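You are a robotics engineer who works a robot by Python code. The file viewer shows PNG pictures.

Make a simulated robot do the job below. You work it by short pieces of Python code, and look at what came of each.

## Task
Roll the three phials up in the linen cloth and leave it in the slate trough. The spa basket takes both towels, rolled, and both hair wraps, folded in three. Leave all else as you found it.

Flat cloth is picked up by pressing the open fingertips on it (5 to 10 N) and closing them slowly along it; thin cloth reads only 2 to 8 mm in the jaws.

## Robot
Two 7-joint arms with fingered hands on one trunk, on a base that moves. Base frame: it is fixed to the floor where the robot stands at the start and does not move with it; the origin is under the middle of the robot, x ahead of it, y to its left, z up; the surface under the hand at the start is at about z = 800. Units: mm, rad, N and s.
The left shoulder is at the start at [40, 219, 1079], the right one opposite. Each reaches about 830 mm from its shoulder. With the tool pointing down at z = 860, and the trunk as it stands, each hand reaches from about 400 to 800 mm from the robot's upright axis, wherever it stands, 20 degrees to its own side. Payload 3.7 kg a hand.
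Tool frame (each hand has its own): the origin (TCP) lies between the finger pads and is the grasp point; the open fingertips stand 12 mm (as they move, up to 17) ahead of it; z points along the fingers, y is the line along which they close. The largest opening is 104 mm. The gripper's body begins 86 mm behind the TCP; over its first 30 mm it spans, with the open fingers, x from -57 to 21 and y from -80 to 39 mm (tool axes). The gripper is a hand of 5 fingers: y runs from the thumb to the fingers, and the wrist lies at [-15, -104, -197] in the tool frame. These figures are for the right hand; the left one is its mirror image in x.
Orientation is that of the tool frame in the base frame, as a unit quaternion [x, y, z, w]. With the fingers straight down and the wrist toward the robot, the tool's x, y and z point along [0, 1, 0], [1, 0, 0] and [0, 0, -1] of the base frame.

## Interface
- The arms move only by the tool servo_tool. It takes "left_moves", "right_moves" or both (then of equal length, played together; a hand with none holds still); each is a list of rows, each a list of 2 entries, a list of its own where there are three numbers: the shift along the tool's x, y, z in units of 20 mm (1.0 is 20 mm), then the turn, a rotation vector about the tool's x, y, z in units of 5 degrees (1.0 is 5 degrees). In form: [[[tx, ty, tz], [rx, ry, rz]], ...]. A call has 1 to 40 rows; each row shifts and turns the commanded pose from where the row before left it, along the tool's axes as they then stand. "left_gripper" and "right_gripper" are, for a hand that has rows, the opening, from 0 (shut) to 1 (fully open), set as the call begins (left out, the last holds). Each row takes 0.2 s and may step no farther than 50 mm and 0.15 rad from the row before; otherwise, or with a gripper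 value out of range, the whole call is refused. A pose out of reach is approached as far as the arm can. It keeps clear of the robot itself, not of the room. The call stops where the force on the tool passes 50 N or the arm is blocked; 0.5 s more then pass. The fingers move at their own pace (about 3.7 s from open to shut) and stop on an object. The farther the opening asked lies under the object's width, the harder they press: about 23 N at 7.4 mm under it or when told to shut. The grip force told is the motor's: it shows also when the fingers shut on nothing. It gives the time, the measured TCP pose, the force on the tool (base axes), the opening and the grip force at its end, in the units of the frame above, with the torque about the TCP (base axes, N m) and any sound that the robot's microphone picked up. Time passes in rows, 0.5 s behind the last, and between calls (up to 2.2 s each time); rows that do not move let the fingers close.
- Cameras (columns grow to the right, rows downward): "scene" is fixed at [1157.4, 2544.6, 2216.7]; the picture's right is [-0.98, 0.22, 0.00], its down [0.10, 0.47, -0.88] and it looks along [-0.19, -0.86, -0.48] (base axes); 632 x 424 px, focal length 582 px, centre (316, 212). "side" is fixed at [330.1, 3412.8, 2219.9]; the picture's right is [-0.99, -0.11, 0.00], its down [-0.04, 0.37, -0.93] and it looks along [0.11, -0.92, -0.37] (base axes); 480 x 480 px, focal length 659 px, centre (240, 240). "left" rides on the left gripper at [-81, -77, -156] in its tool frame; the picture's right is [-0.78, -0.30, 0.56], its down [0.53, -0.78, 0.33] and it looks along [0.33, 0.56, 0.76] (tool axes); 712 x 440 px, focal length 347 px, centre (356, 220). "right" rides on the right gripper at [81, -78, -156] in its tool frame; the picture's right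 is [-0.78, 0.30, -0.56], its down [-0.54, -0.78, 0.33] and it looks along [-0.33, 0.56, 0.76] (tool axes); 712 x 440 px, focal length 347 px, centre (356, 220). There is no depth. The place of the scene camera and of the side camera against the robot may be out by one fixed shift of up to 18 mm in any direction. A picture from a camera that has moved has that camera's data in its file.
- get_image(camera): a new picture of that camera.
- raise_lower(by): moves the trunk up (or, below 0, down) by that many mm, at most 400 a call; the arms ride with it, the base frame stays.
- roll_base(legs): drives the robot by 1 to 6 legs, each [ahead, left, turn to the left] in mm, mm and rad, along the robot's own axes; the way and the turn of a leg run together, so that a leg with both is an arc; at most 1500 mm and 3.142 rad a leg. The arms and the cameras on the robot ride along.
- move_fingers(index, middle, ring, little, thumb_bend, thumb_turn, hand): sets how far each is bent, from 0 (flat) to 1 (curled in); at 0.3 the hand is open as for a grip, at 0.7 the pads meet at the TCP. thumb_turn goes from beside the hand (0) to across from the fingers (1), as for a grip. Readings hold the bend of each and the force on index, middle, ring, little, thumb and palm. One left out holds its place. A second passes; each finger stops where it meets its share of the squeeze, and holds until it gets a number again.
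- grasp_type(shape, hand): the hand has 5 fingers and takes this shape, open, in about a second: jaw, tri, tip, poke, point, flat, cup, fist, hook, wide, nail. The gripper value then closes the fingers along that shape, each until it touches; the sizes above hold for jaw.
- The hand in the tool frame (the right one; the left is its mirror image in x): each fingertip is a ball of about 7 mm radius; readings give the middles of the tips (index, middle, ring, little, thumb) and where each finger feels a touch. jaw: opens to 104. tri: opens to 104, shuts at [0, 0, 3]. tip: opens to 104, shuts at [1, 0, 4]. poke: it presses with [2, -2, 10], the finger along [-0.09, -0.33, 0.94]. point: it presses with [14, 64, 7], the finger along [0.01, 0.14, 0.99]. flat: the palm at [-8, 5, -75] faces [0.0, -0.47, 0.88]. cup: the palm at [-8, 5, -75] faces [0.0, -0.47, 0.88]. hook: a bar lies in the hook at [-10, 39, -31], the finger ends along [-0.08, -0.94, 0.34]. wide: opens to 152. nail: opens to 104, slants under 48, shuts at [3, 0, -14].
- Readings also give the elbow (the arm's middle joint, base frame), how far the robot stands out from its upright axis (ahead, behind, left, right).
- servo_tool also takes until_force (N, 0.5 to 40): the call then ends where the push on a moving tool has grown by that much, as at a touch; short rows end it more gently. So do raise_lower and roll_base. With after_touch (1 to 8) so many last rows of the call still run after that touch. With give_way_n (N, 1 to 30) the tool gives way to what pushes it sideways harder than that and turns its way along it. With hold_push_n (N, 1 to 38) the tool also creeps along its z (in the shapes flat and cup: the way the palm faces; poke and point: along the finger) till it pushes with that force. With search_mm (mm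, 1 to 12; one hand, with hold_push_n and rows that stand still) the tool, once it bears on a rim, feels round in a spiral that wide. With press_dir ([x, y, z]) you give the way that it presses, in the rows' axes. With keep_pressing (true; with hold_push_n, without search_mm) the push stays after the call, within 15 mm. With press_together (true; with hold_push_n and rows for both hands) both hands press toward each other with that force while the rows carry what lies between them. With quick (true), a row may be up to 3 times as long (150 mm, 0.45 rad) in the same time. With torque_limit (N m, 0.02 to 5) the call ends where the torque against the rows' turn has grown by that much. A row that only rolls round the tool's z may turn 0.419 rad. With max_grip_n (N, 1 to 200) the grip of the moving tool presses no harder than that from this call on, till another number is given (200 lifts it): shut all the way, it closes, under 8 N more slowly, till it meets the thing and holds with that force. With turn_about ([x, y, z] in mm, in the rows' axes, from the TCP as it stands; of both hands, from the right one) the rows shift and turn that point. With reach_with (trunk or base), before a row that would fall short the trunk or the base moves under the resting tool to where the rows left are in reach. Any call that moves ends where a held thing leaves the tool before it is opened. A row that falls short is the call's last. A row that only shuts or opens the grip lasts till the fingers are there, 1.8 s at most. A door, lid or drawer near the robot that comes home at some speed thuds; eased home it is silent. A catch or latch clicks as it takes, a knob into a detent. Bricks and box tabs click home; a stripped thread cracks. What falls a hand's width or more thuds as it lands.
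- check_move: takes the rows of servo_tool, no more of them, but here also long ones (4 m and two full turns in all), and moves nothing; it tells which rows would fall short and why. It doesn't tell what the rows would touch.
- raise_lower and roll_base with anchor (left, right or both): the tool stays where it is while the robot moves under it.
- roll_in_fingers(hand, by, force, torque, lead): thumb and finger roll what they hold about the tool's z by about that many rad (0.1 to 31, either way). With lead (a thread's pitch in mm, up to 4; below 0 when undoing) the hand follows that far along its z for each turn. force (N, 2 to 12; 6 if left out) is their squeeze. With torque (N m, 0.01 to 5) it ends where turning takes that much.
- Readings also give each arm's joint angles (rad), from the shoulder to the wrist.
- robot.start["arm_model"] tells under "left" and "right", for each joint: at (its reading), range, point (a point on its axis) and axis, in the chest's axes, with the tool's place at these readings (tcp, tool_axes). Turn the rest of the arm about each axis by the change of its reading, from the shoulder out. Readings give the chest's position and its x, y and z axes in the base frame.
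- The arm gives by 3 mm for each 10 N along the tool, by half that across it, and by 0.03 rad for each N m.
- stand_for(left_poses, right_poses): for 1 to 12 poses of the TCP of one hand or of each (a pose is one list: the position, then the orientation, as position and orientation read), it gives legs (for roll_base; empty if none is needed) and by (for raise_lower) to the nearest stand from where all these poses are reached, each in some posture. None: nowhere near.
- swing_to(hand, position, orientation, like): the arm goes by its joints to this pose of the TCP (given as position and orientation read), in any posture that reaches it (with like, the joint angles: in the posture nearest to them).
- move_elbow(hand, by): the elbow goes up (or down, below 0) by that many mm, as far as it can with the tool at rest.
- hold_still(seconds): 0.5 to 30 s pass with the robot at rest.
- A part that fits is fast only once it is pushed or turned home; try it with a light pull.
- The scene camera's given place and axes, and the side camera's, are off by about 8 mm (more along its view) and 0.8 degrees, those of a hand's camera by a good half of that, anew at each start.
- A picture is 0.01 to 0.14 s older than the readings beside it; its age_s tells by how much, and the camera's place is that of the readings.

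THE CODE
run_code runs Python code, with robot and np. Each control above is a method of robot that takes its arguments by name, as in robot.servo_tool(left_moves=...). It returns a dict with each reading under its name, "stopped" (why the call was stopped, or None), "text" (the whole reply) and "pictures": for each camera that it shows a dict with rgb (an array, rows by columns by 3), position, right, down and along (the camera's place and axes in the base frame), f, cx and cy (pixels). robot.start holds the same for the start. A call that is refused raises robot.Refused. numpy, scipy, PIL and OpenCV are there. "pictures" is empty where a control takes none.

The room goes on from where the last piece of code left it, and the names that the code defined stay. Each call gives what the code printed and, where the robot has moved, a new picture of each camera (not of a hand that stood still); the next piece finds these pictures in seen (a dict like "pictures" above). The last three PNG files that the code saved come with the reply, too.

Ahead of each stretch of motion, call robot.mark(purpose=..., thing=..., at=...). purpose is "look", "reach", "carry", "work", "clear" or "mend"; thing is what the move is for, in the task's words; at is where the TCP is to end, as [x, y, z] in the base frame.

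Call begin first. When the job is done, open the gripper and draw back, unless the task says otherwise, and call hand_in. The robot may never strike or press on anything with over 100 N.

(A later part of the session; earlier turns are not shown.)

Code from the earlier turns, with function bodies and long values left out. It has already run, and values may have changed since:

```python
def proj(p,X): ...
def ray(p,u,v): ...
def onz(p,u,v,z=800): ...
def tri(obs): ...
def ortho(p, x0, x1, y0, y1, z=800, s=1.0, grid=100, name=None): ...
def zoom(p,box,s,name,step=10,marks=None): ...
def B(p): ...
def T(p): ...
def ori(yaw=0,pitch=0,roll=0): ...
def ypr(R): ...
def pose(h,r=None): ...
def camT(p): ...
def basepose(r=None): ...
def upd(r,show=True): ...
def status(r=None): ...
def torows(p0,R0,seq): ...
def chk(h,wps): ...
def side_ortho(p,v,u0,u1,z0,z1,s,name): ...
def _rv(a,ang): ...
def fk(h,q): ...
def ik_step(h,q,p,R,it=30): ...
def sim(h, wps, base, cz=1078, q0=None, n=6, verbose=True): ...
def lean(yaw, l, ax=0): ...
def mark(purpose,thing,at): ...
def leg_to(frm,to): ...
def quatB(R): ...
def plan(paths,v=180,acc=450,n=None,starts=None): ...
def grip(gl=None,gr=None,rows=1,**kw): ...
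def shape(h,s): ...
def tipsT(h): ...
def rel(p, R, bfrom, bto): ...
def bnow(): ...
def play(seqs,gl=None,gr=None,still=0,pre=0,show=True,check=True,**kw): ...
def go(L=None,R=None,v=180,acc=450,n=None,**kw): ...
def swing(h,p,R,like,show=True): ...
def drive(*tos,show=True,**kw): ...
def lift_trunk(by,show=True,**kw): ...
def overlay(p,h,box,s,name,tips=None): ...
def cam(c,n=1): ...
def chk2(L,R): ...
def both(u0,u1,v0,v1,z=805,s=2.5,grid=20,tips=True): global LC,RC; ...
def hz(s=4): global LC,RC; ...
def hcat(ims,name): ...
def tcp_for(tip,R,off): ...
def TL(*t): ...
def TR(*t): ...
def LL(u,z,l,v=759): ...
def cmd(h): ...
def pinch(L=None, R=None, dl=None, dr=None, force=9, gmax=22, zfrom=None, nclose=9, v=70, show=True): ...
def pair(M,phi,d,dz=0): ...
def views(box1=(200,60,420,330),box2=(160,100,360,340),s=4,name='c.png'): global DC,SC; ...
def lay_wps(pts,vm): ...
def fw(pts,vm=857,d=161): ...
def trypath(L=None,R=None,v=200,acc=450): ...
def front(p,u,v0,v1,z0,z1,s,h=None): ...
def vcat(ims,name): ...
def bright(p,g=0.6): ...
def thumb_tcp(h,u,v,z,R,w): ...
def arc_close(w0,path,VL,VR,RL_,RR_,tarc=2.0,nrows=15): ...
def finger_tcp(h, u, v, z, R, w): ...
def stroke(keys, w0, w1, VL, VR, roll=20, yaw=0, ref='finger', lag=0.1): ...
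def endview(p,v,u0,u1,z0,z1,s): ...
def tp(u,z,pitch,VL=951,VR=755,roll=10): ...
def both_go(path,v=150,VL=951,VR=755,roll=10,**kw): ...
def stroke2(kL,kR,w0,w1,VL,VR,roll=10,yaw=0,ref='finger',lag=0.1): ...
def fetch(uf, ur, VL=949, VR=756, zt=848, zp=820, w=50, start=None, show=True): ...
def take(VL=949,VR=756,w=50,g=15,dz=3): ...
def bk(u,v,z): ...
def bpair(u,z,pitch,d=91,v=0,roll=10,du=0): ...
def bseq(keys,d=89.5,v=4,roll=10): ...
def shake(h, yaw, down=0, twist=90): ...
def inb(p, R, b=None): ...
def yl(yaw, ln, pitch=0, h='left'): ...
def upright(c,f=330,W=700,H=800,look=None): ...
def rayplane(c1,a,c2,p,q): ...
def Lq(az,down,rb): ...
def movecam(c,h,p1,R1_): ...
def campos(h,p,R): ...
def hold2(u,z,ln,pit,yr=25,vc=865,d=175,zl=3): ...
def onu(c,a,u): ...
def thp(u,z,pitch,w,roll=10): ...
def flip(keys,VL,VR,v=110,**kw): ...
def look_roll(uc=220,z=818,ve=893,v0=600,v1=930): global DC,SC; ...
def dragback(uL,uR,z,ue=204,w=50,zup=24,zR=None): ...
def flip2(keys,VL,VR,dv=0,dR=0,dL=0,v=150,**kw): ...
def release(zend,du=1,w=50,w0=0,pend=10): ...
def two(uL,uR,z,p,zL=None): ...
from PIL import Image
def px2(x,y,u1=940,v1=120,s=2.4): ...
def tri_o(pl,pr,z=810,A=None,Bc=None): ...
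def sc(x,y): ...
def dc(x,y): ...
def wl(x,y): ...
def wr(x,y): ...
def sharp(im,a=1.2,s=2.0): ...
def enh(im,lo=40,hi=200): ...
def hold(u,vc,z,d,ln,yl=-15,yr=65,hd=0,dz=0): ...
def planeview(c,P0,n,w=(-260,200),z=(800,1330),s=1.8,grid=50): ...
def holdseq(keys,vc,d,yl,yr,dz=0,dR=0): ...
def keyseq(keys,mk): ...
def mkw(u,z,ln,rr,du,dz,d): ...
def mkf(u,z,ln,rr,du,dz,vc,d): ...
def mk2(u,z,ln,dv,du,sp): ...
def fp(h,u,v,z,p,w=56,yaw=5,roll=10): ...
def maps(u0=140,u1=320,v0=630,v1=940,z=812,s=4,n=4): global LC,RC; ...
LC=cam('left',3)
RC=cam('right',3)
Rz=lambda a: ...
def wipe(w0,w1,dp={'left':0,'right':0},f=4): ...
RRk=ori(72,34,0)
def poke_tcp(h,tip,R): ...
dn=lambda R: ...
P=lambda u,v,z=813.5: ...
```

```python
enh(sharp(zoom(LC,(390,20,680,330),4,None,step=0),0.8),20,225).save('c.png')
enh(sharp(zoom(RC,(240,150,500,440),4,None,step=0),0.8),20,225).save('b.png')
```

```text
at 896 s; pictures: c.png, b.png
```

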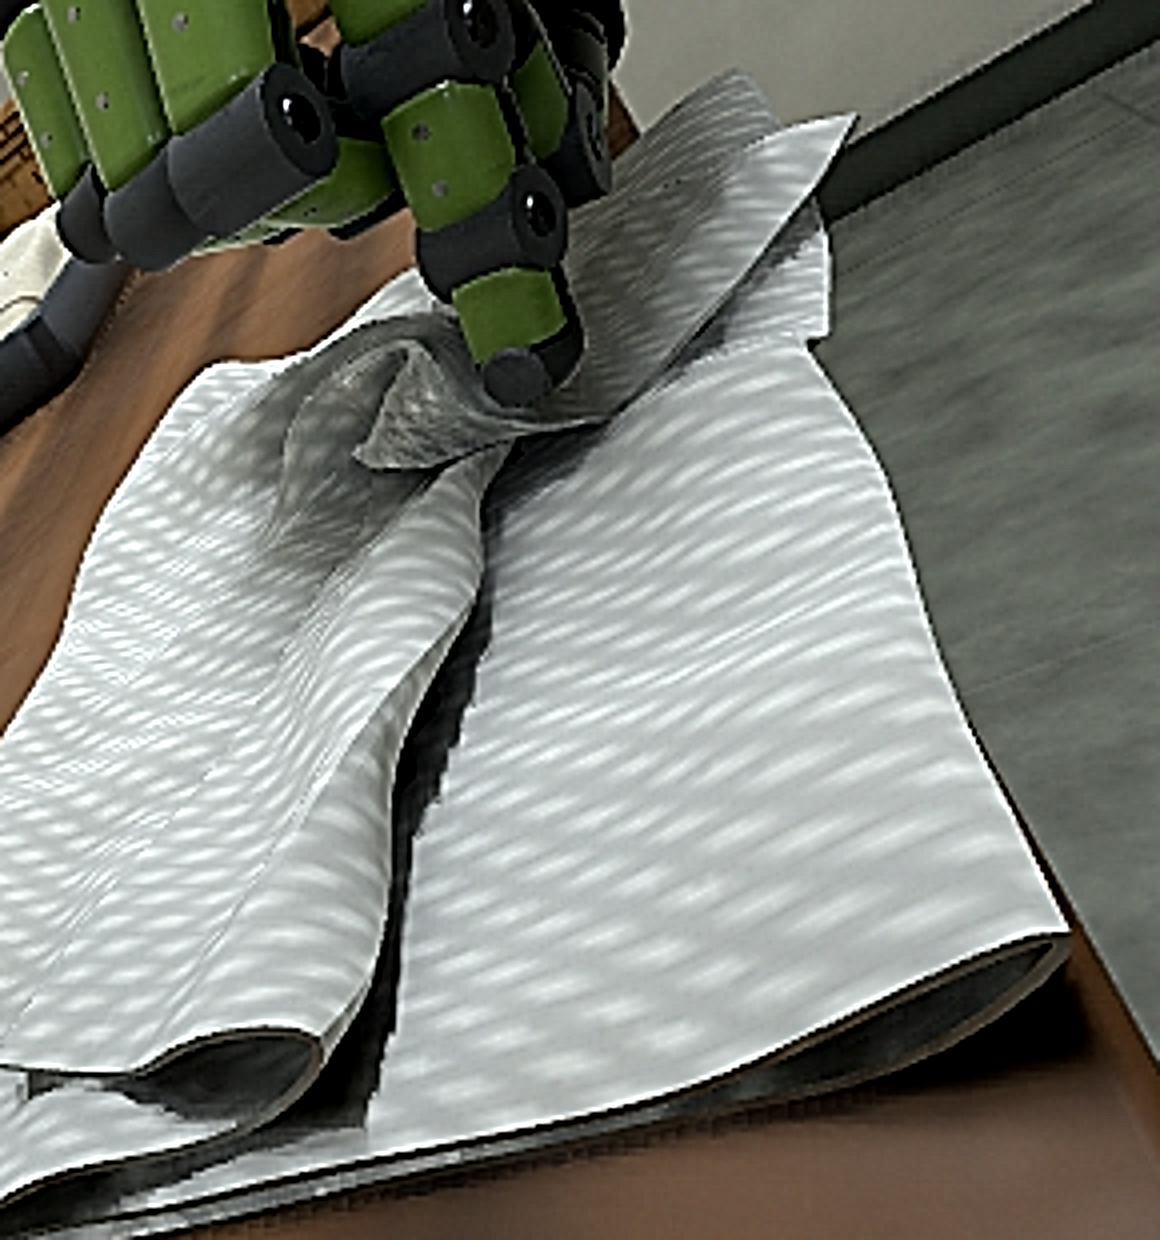

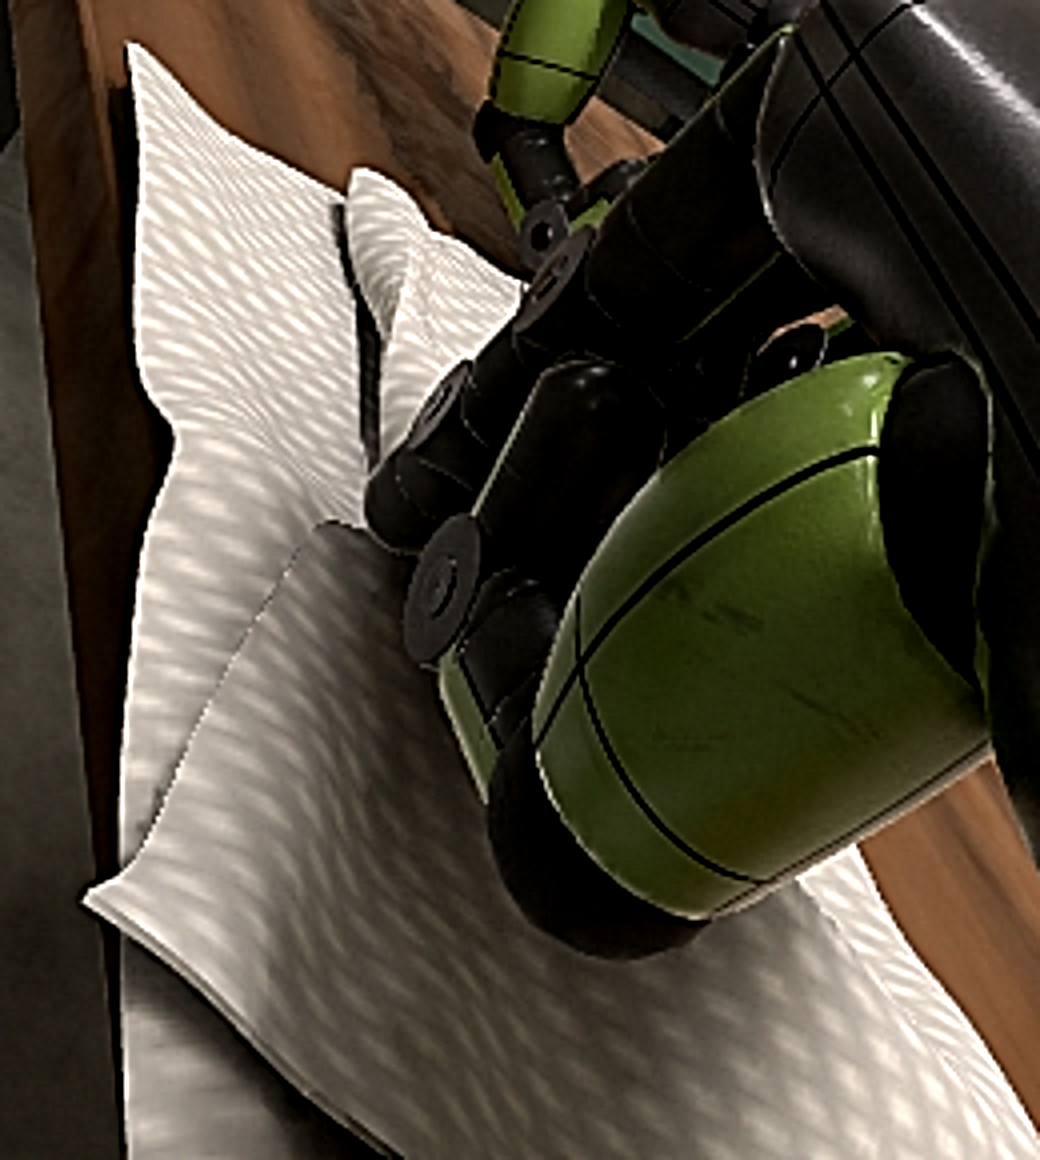

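```python
mark('mend','white hair wrap',(204,735,812))
p0=cmd('right')[0]
r=go(R=[(p0+[-2,-3,-9],RRk)],v=40,show=False)
r=play({'right':[]},still=3,hold_push_n=2,press_dir=dn(RRk))
p0=cmd('right')[0]
r=go(R=[(p0+[-12,-58,0],RRk)],v=45,hold_push_n=2,press_dir=dn(RRk))
maps(u0=140,u1=380,v0=620,v1=960,z=812,s=3)
enh(sharp(zoom(LC,(390,20,680,330),4,None,step=0),0.8),20,225).save('c.png')
```

```text
t=898.1 stopped: None | base u,v,deg -220 819 -0.8 chest z 1168
  L [326.1 899.2 813.2] ypr [-73.   34.9   0.7] F [ 0.6 -1.3  3.9] w 0.0 gf 0.1 ff [0.0, 0.0, 0.0, 0.1, 0.0, 0.0] elb [  13. 1202.  977.]
  R [218.1 792.4 812.1] ypr [72.3 33.5  0.3] F [0.7 0.6 0.9] w 0.0 gf 0.0 ff [0.0, 0.0, 0.0, 0.0, 0.1, 0.0] elb [-65. 429. 926.]
   > right joints allow a turn about the tool's z of: [1.745, -2.793]
t=900.1 stopped: None | base u,v,deg -220 819 -0.8 chest z 1168
  L [326.  899.2 813.2] ypr [-73.   34.8   0.7] F [ 0.6 -1.4  3.7] w 0.0 gf 0.0 ff [0.0, 0.0, 0.0, 0.1, 0.0, 0.0] elb [  13. 1202.  977.]
  R [206.4 734.1 810.1] ypr [72.3 33.5  0.2] F [0.8 1.6 2.9] w 0.0 gf 0.0 ff [0.0, 0.0, 0.0, 0.1, 0.0, 0.0] elb [-94. 398. 936.]
   > right joints allow a turn about the tool's z of: [0.349, -2.793]
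at 900 s; pictures: scene, right, side, a.png, b.png, c.png
```

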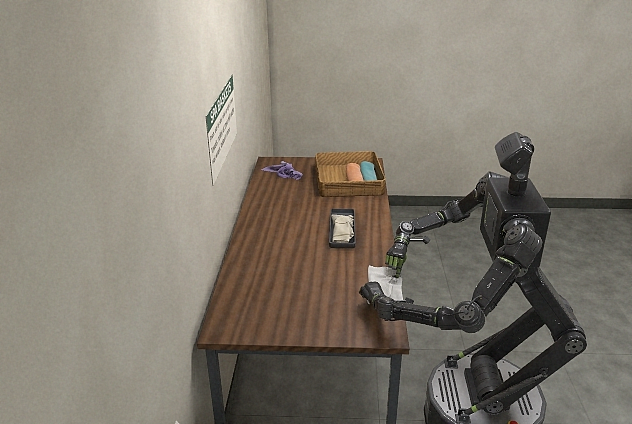

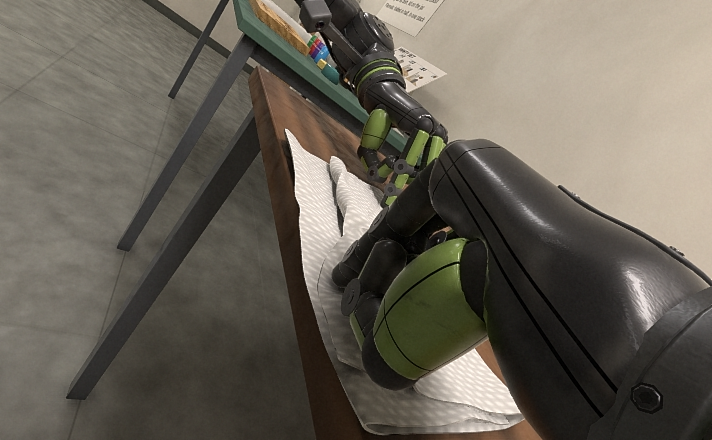

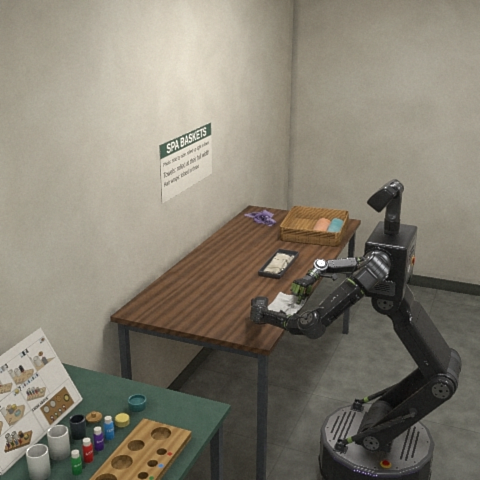

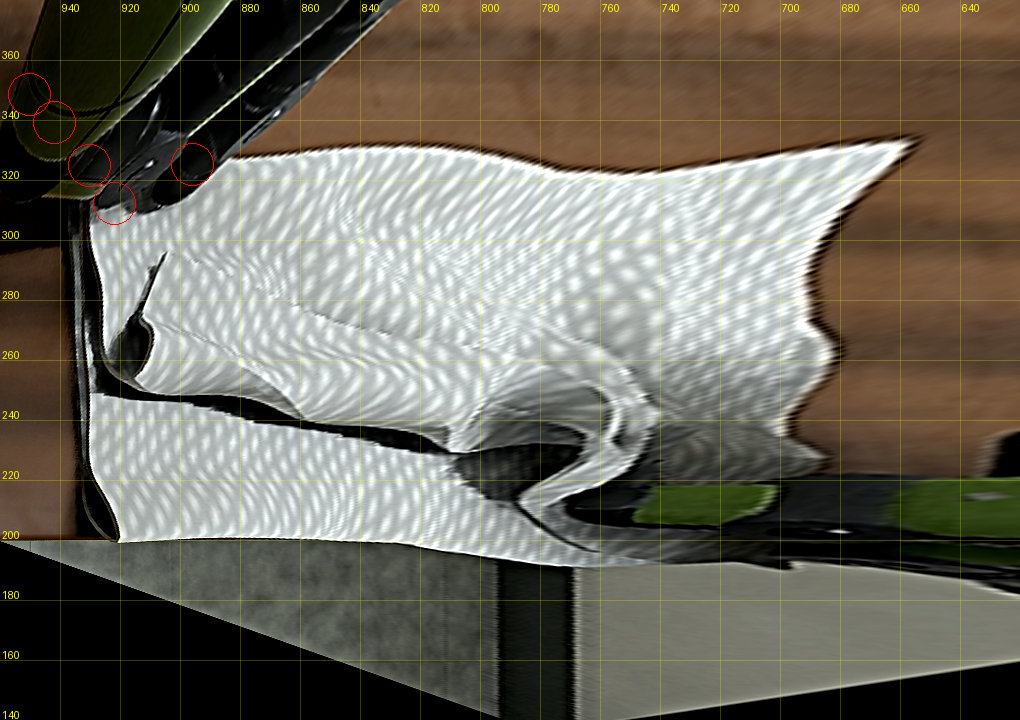

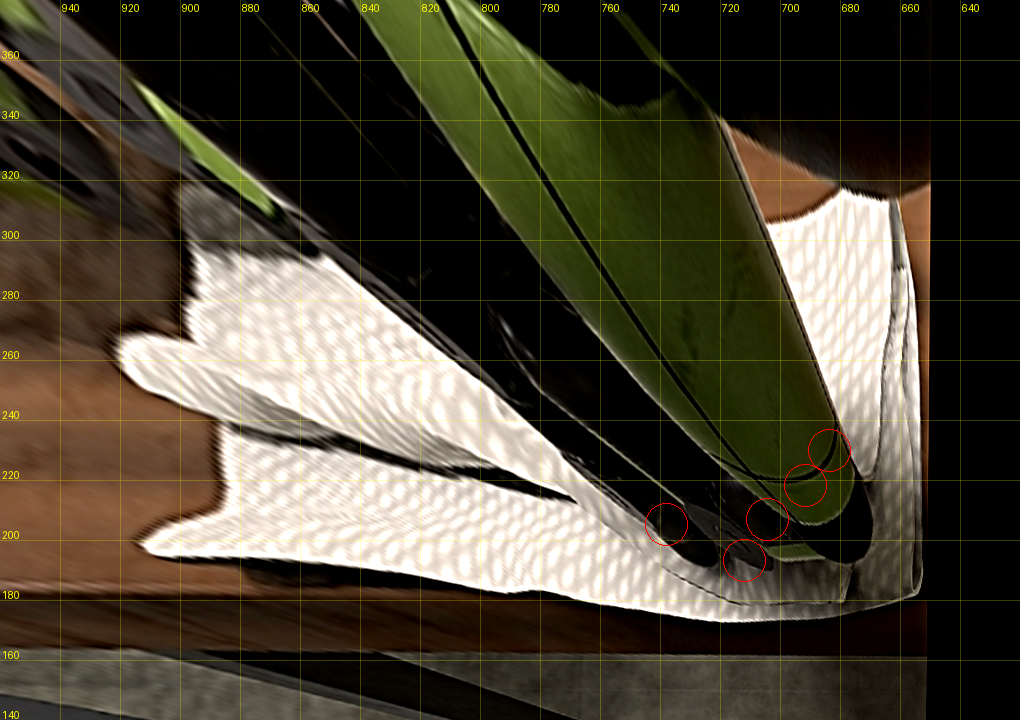

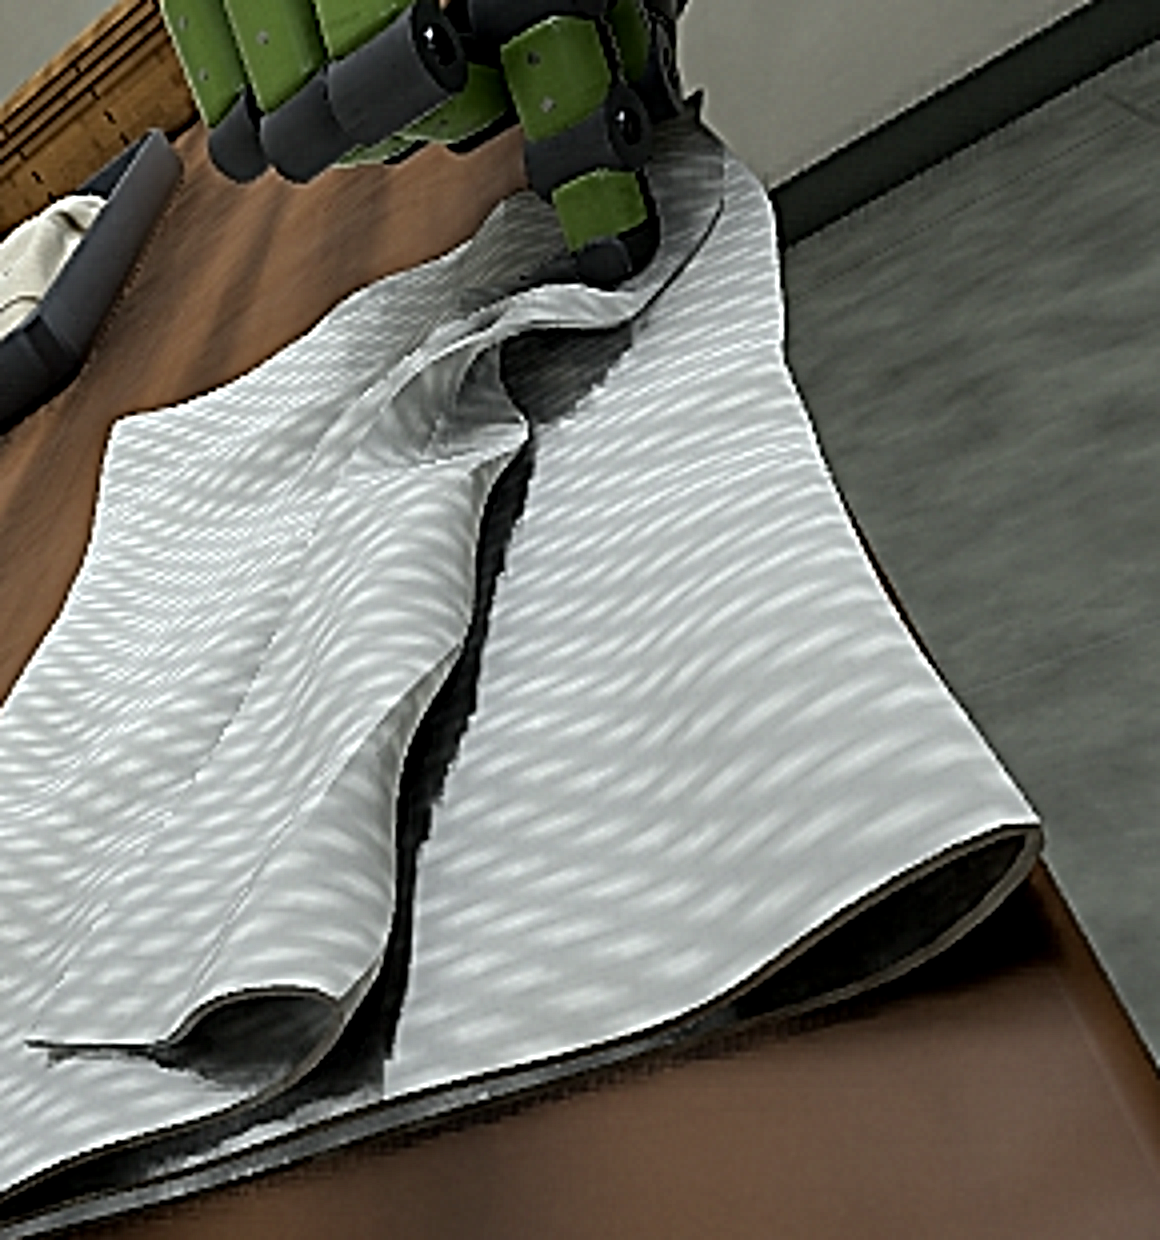

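```python
mark('mend','white hair wrap',(200,853,811))
Q=lambda u,v,z: (np.array([u+2,v-2,z+2.5]),RRk)
r=go(R=[Q(207,738,828),Q(225,775,848),Q(262,845,840),Q(268,855,820),Q(268,855,811)],v=120,show=False)
r=play({'right':[]},still=3,hold_push_n=2.5,press_dir=dn(RRk))
maps(u0=140,u1=380,v0=620,v1=960,z=812,s=3)
enh(sharp(zoom(LC,(390,20,680,330),4,None,step=0),0.8),20,225).save('c.png')
```

```text
t=903.0 stopped: None | base u,v,deg -220 819 -0.8 chest z 1168
  L [326.  899.4 813.2] ypr [-73.   34.9   0.7] F [ 0.8 -1.7  3.9] w 0.0 gf 0.1 ff [0.0, 0.0, 0.0, 0.0, 0.0, 0.1] elb [  12. 1203.  977.]
  R [268.6 854.9 811.7] ypr [72.3 33.4  0.5] F [0.7 0.4 1.4] w 0.0 gf 0.0 ff [0.0, 0.0, 0.2, 0.0, 0.0, 0.0] elb [-15. 492. 920.]
   > right joints allow a turn about the tool's z of: [1.396, -2.443]
at 903 s; pictures: scene, right, side, a.png, b.png, c.png
```

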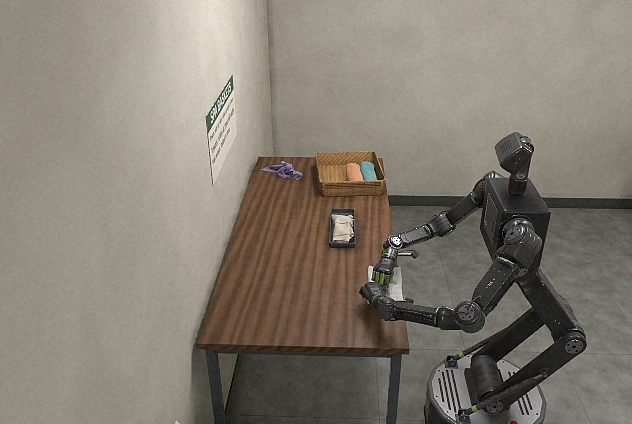

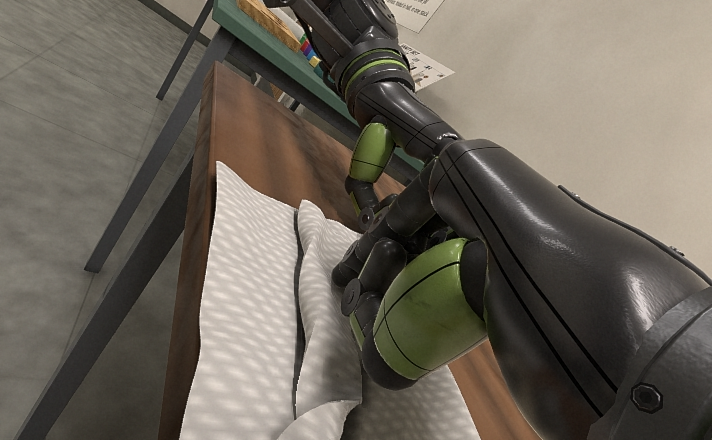

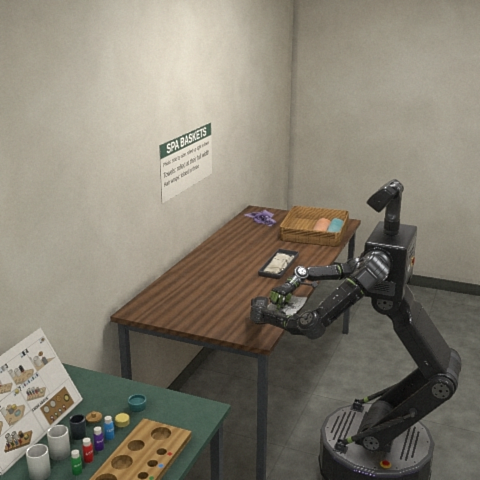

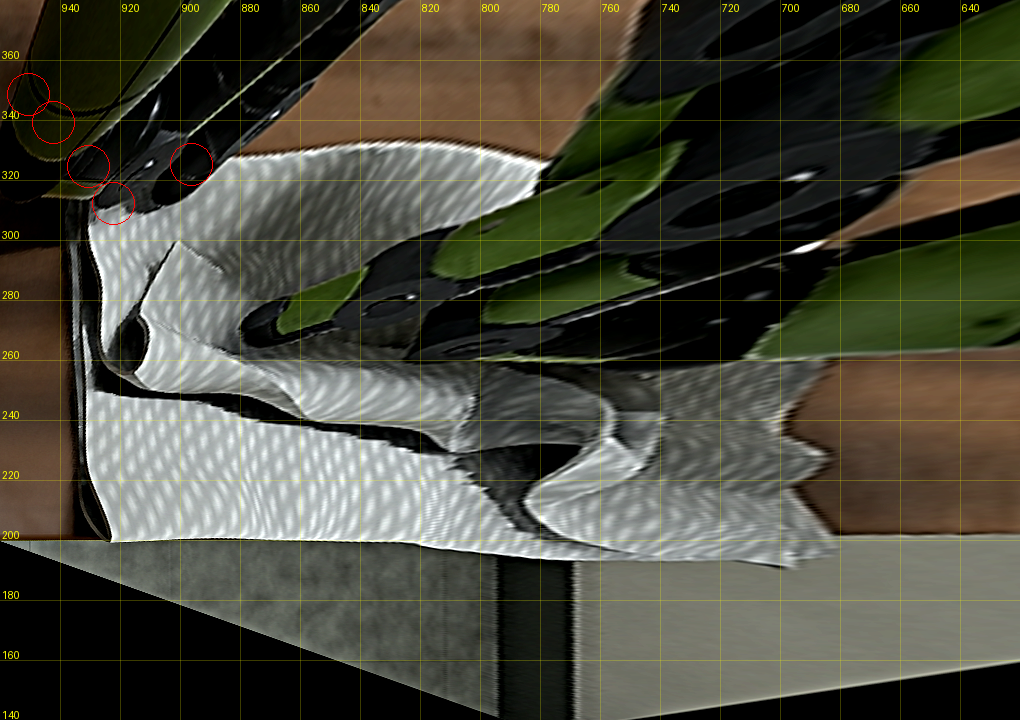

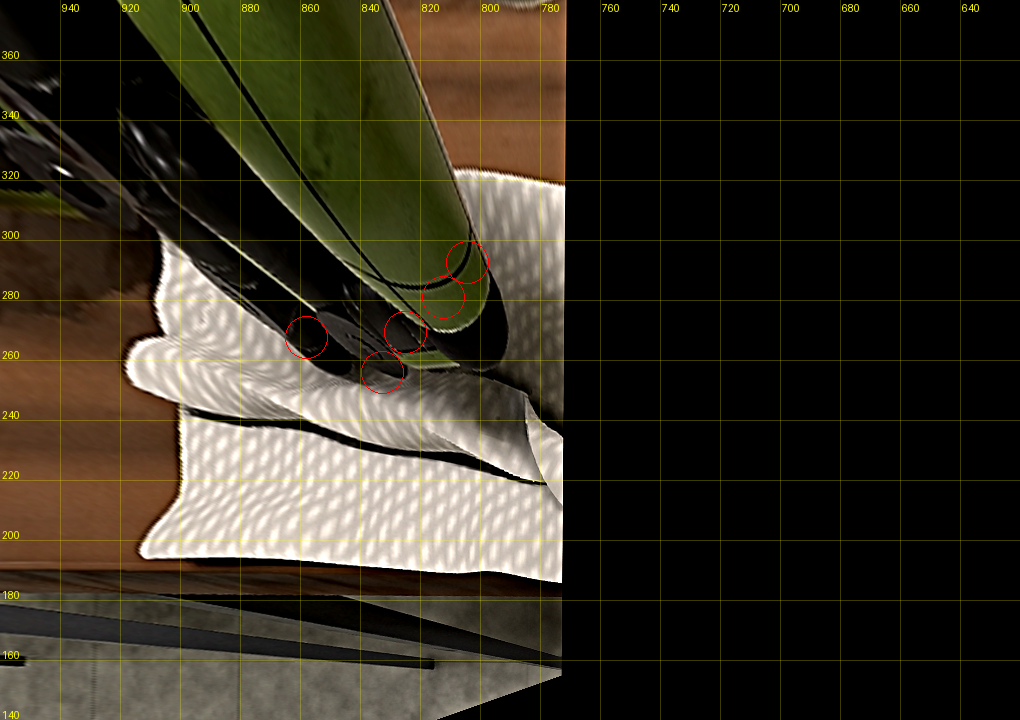

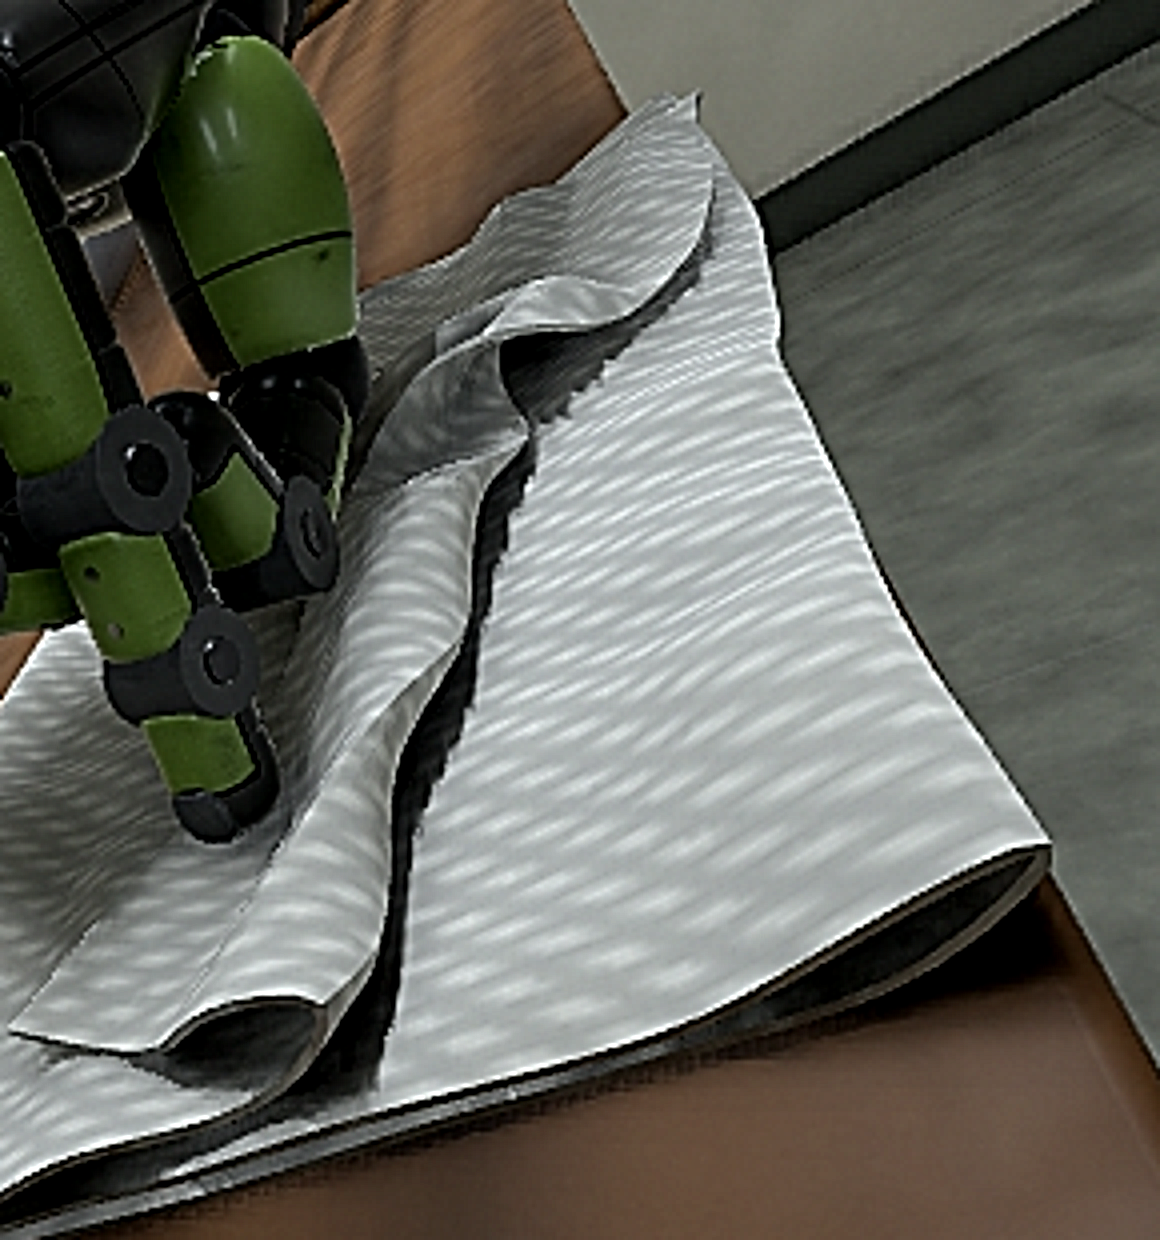

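```python
p0=cmd('right')[0]
r=go(R=[(p0+[-66,4,0],RRk)],v=40,hold_push_n=2.5,press_dir=dn(RRk))
maps(u0=140,u1=380,v0=620,v1=960,z=812,s=3)
enh(sharp(zoom(LC,(390,20,680,330),4,None,step=0),0.8),20,225).save('c.png')
```

```text
t=905.3 stopped: None | base u,v,deg -220 819 -0.8 chest z 1168
  L [326.1 899.4 813.2] ypr [-73.   34.9   0.7] F [ 0.5 -1.4  4. ] w 0.0 gf 0.0 ff [0.1, 0.1, 0.0, 0.0, 0.0, 0.0] elb [  12. 1202.  977.]
  R [203.  858.3 810.2] ypr [72.2 33.3  0.4] F [0.6 0.4 1.1] w 0.0 gf 0.0 ff [0.0, 0.0, 0.1, 0.1, 0.0, 0.1] elb [-55. 464. 910.]
   > right joints allow a turn about the tool's z of: [1.222, -4.712]
at 906 s; pictures: scene, right, side, a.png, b.png, c.png
```

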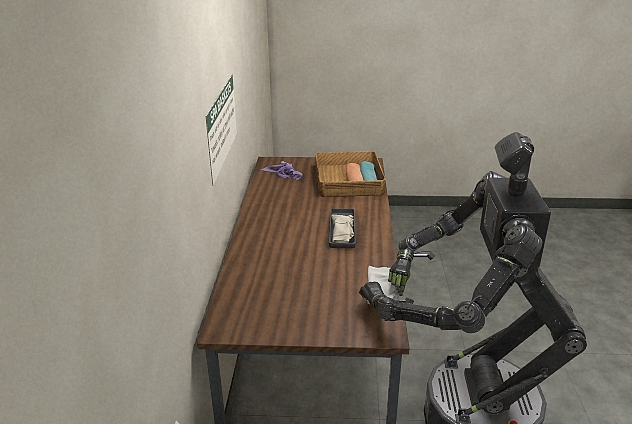

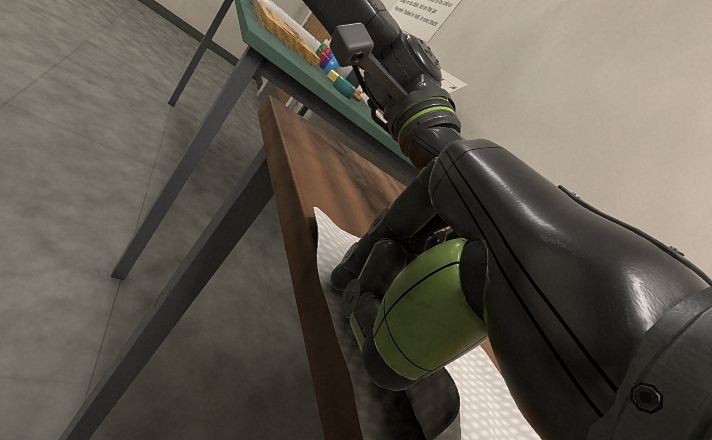

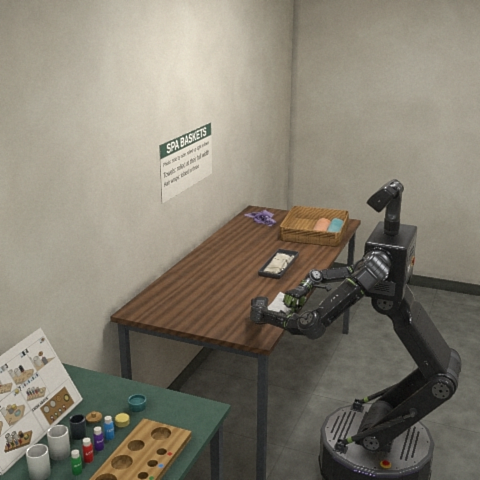

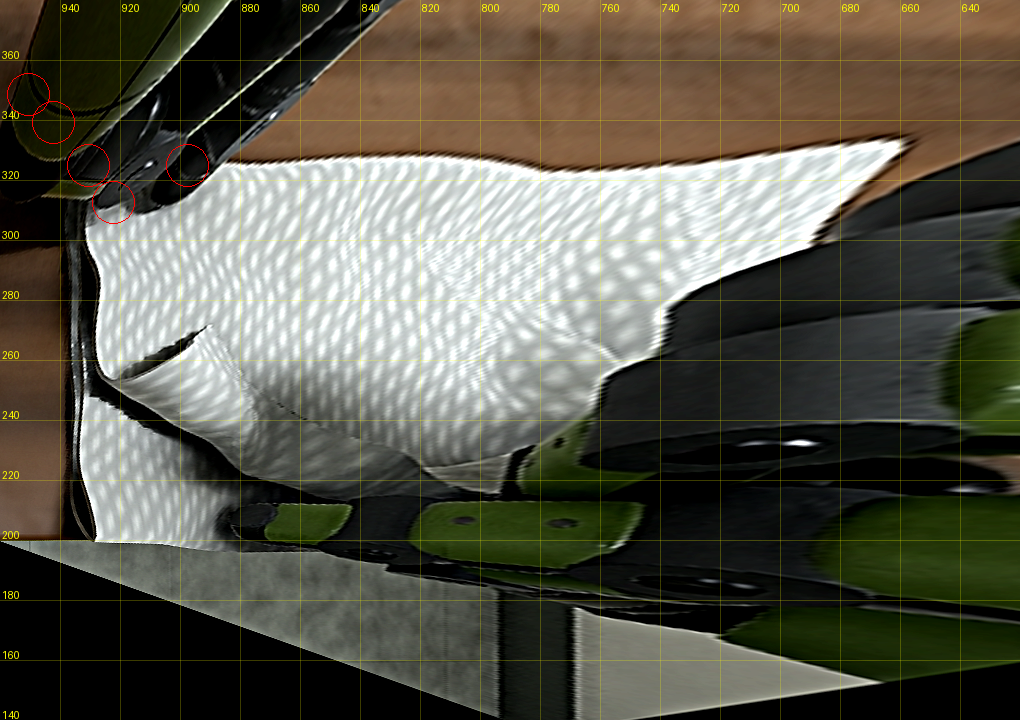

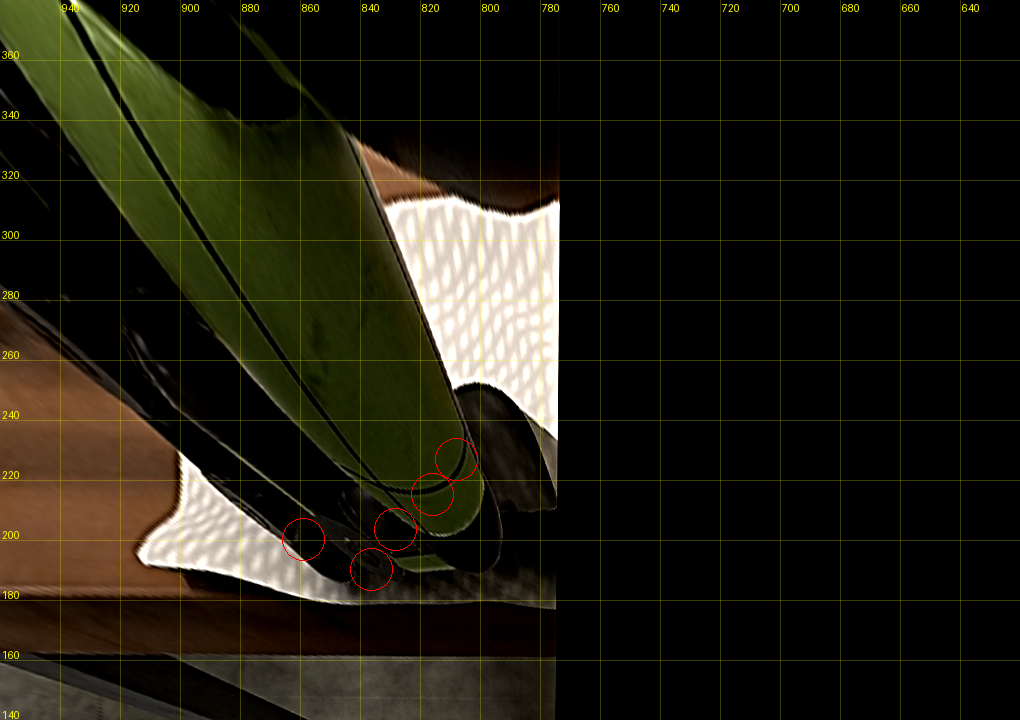

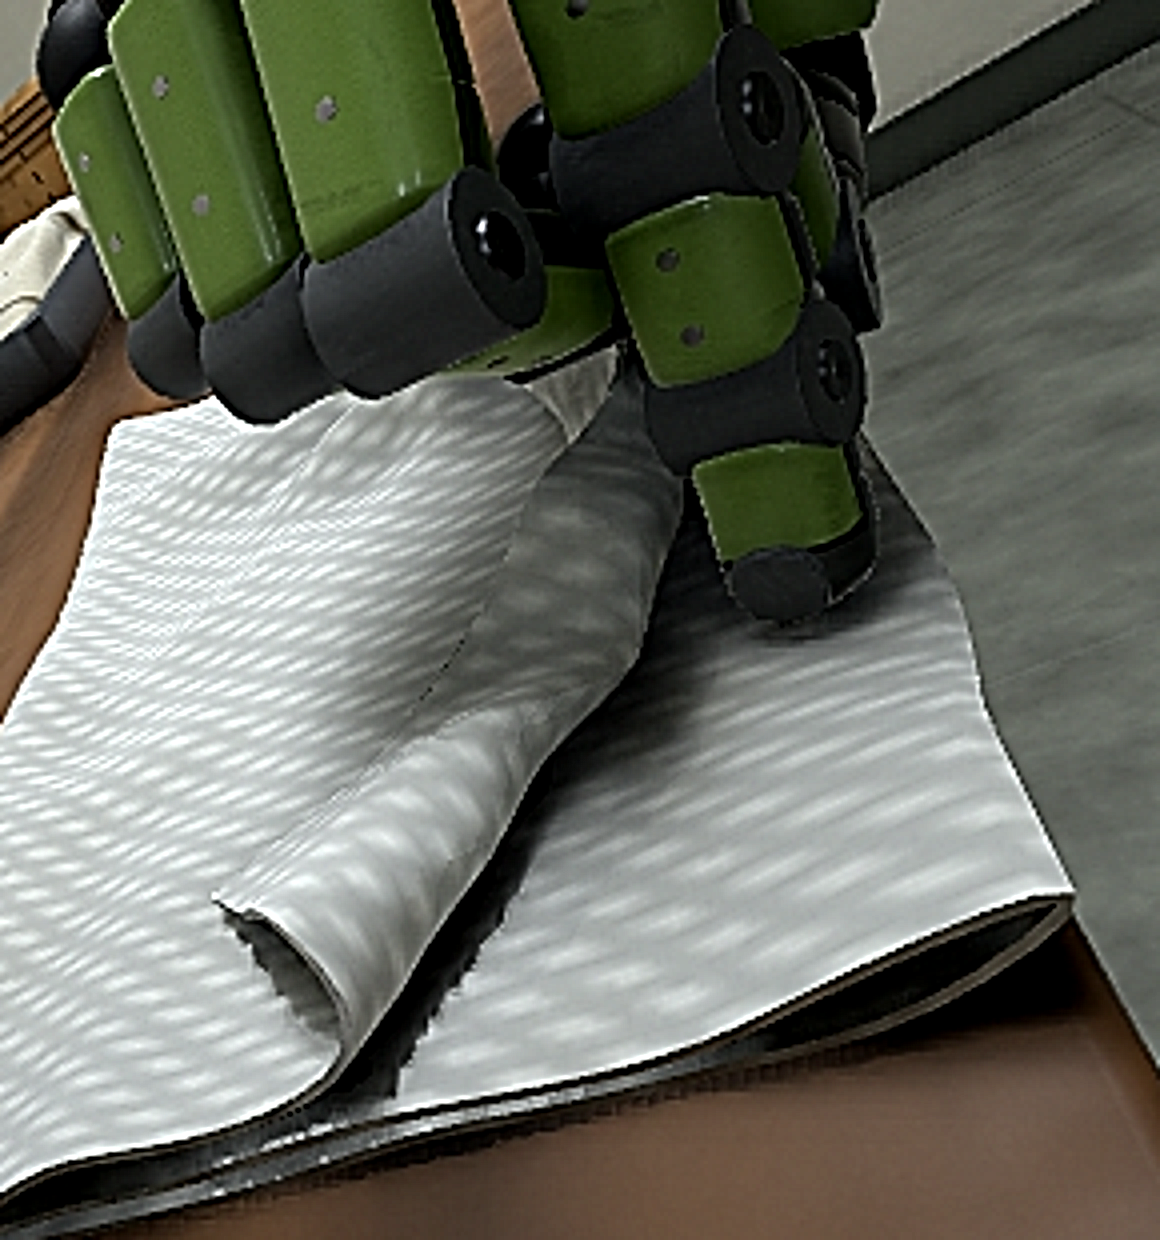

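```python
mark('mend','white hair wrap',(200,900,811))
r=go(R=[Q(203,860,826),Q(225,863,842),Q(258,868,836),Q(262,870,820),Q(262,870,811)],v=110,show=False)
r=play({'right':[]},still=2,hold_push_n=2.5,press_dir=dn(RRk),show=False)
p0=cmd('right')[0]
r=go(R=[(p0+[-62,28,0],RRk)],v=40,hold_push_n=2.5,press_dir=dn(RRk))
maps(u0=140,u1=380,v0=620,v1=960,z=812,s=3)
enh(sharp(zoom(LC,(390,20,680,330),4,None,step=0),0.8),20,225).save('c.png')
```

```text
t=911.2 stopped: None | base u,v,deg -220 819 -0.8 chest z 1168
  L [325.9 900.5 812.3] ypr [-73.   34.8   0.7] F [ 0.1 -0.2  3.9] w 0.0 gf 0.0 ff [0.0, 0.0, 0.0, 0.1, 0.0, 0.0] elb [  12. 1203.  976.]
  R [201.4 895.1 810.5] ypr [72.3 33.3  0.5] F [0.6 0.5 0.7] w 0.0 gf 0.0 ff [0.1, 0.1, 0.1, 0.0, 0.1, 0.0] elb [-45. 491. 902.]
   > right joints allow a turn about the tool's z of: [1.047, -4.712]
at 911 s; pictures: scene, right, side, a.png, b.png, c.png
```

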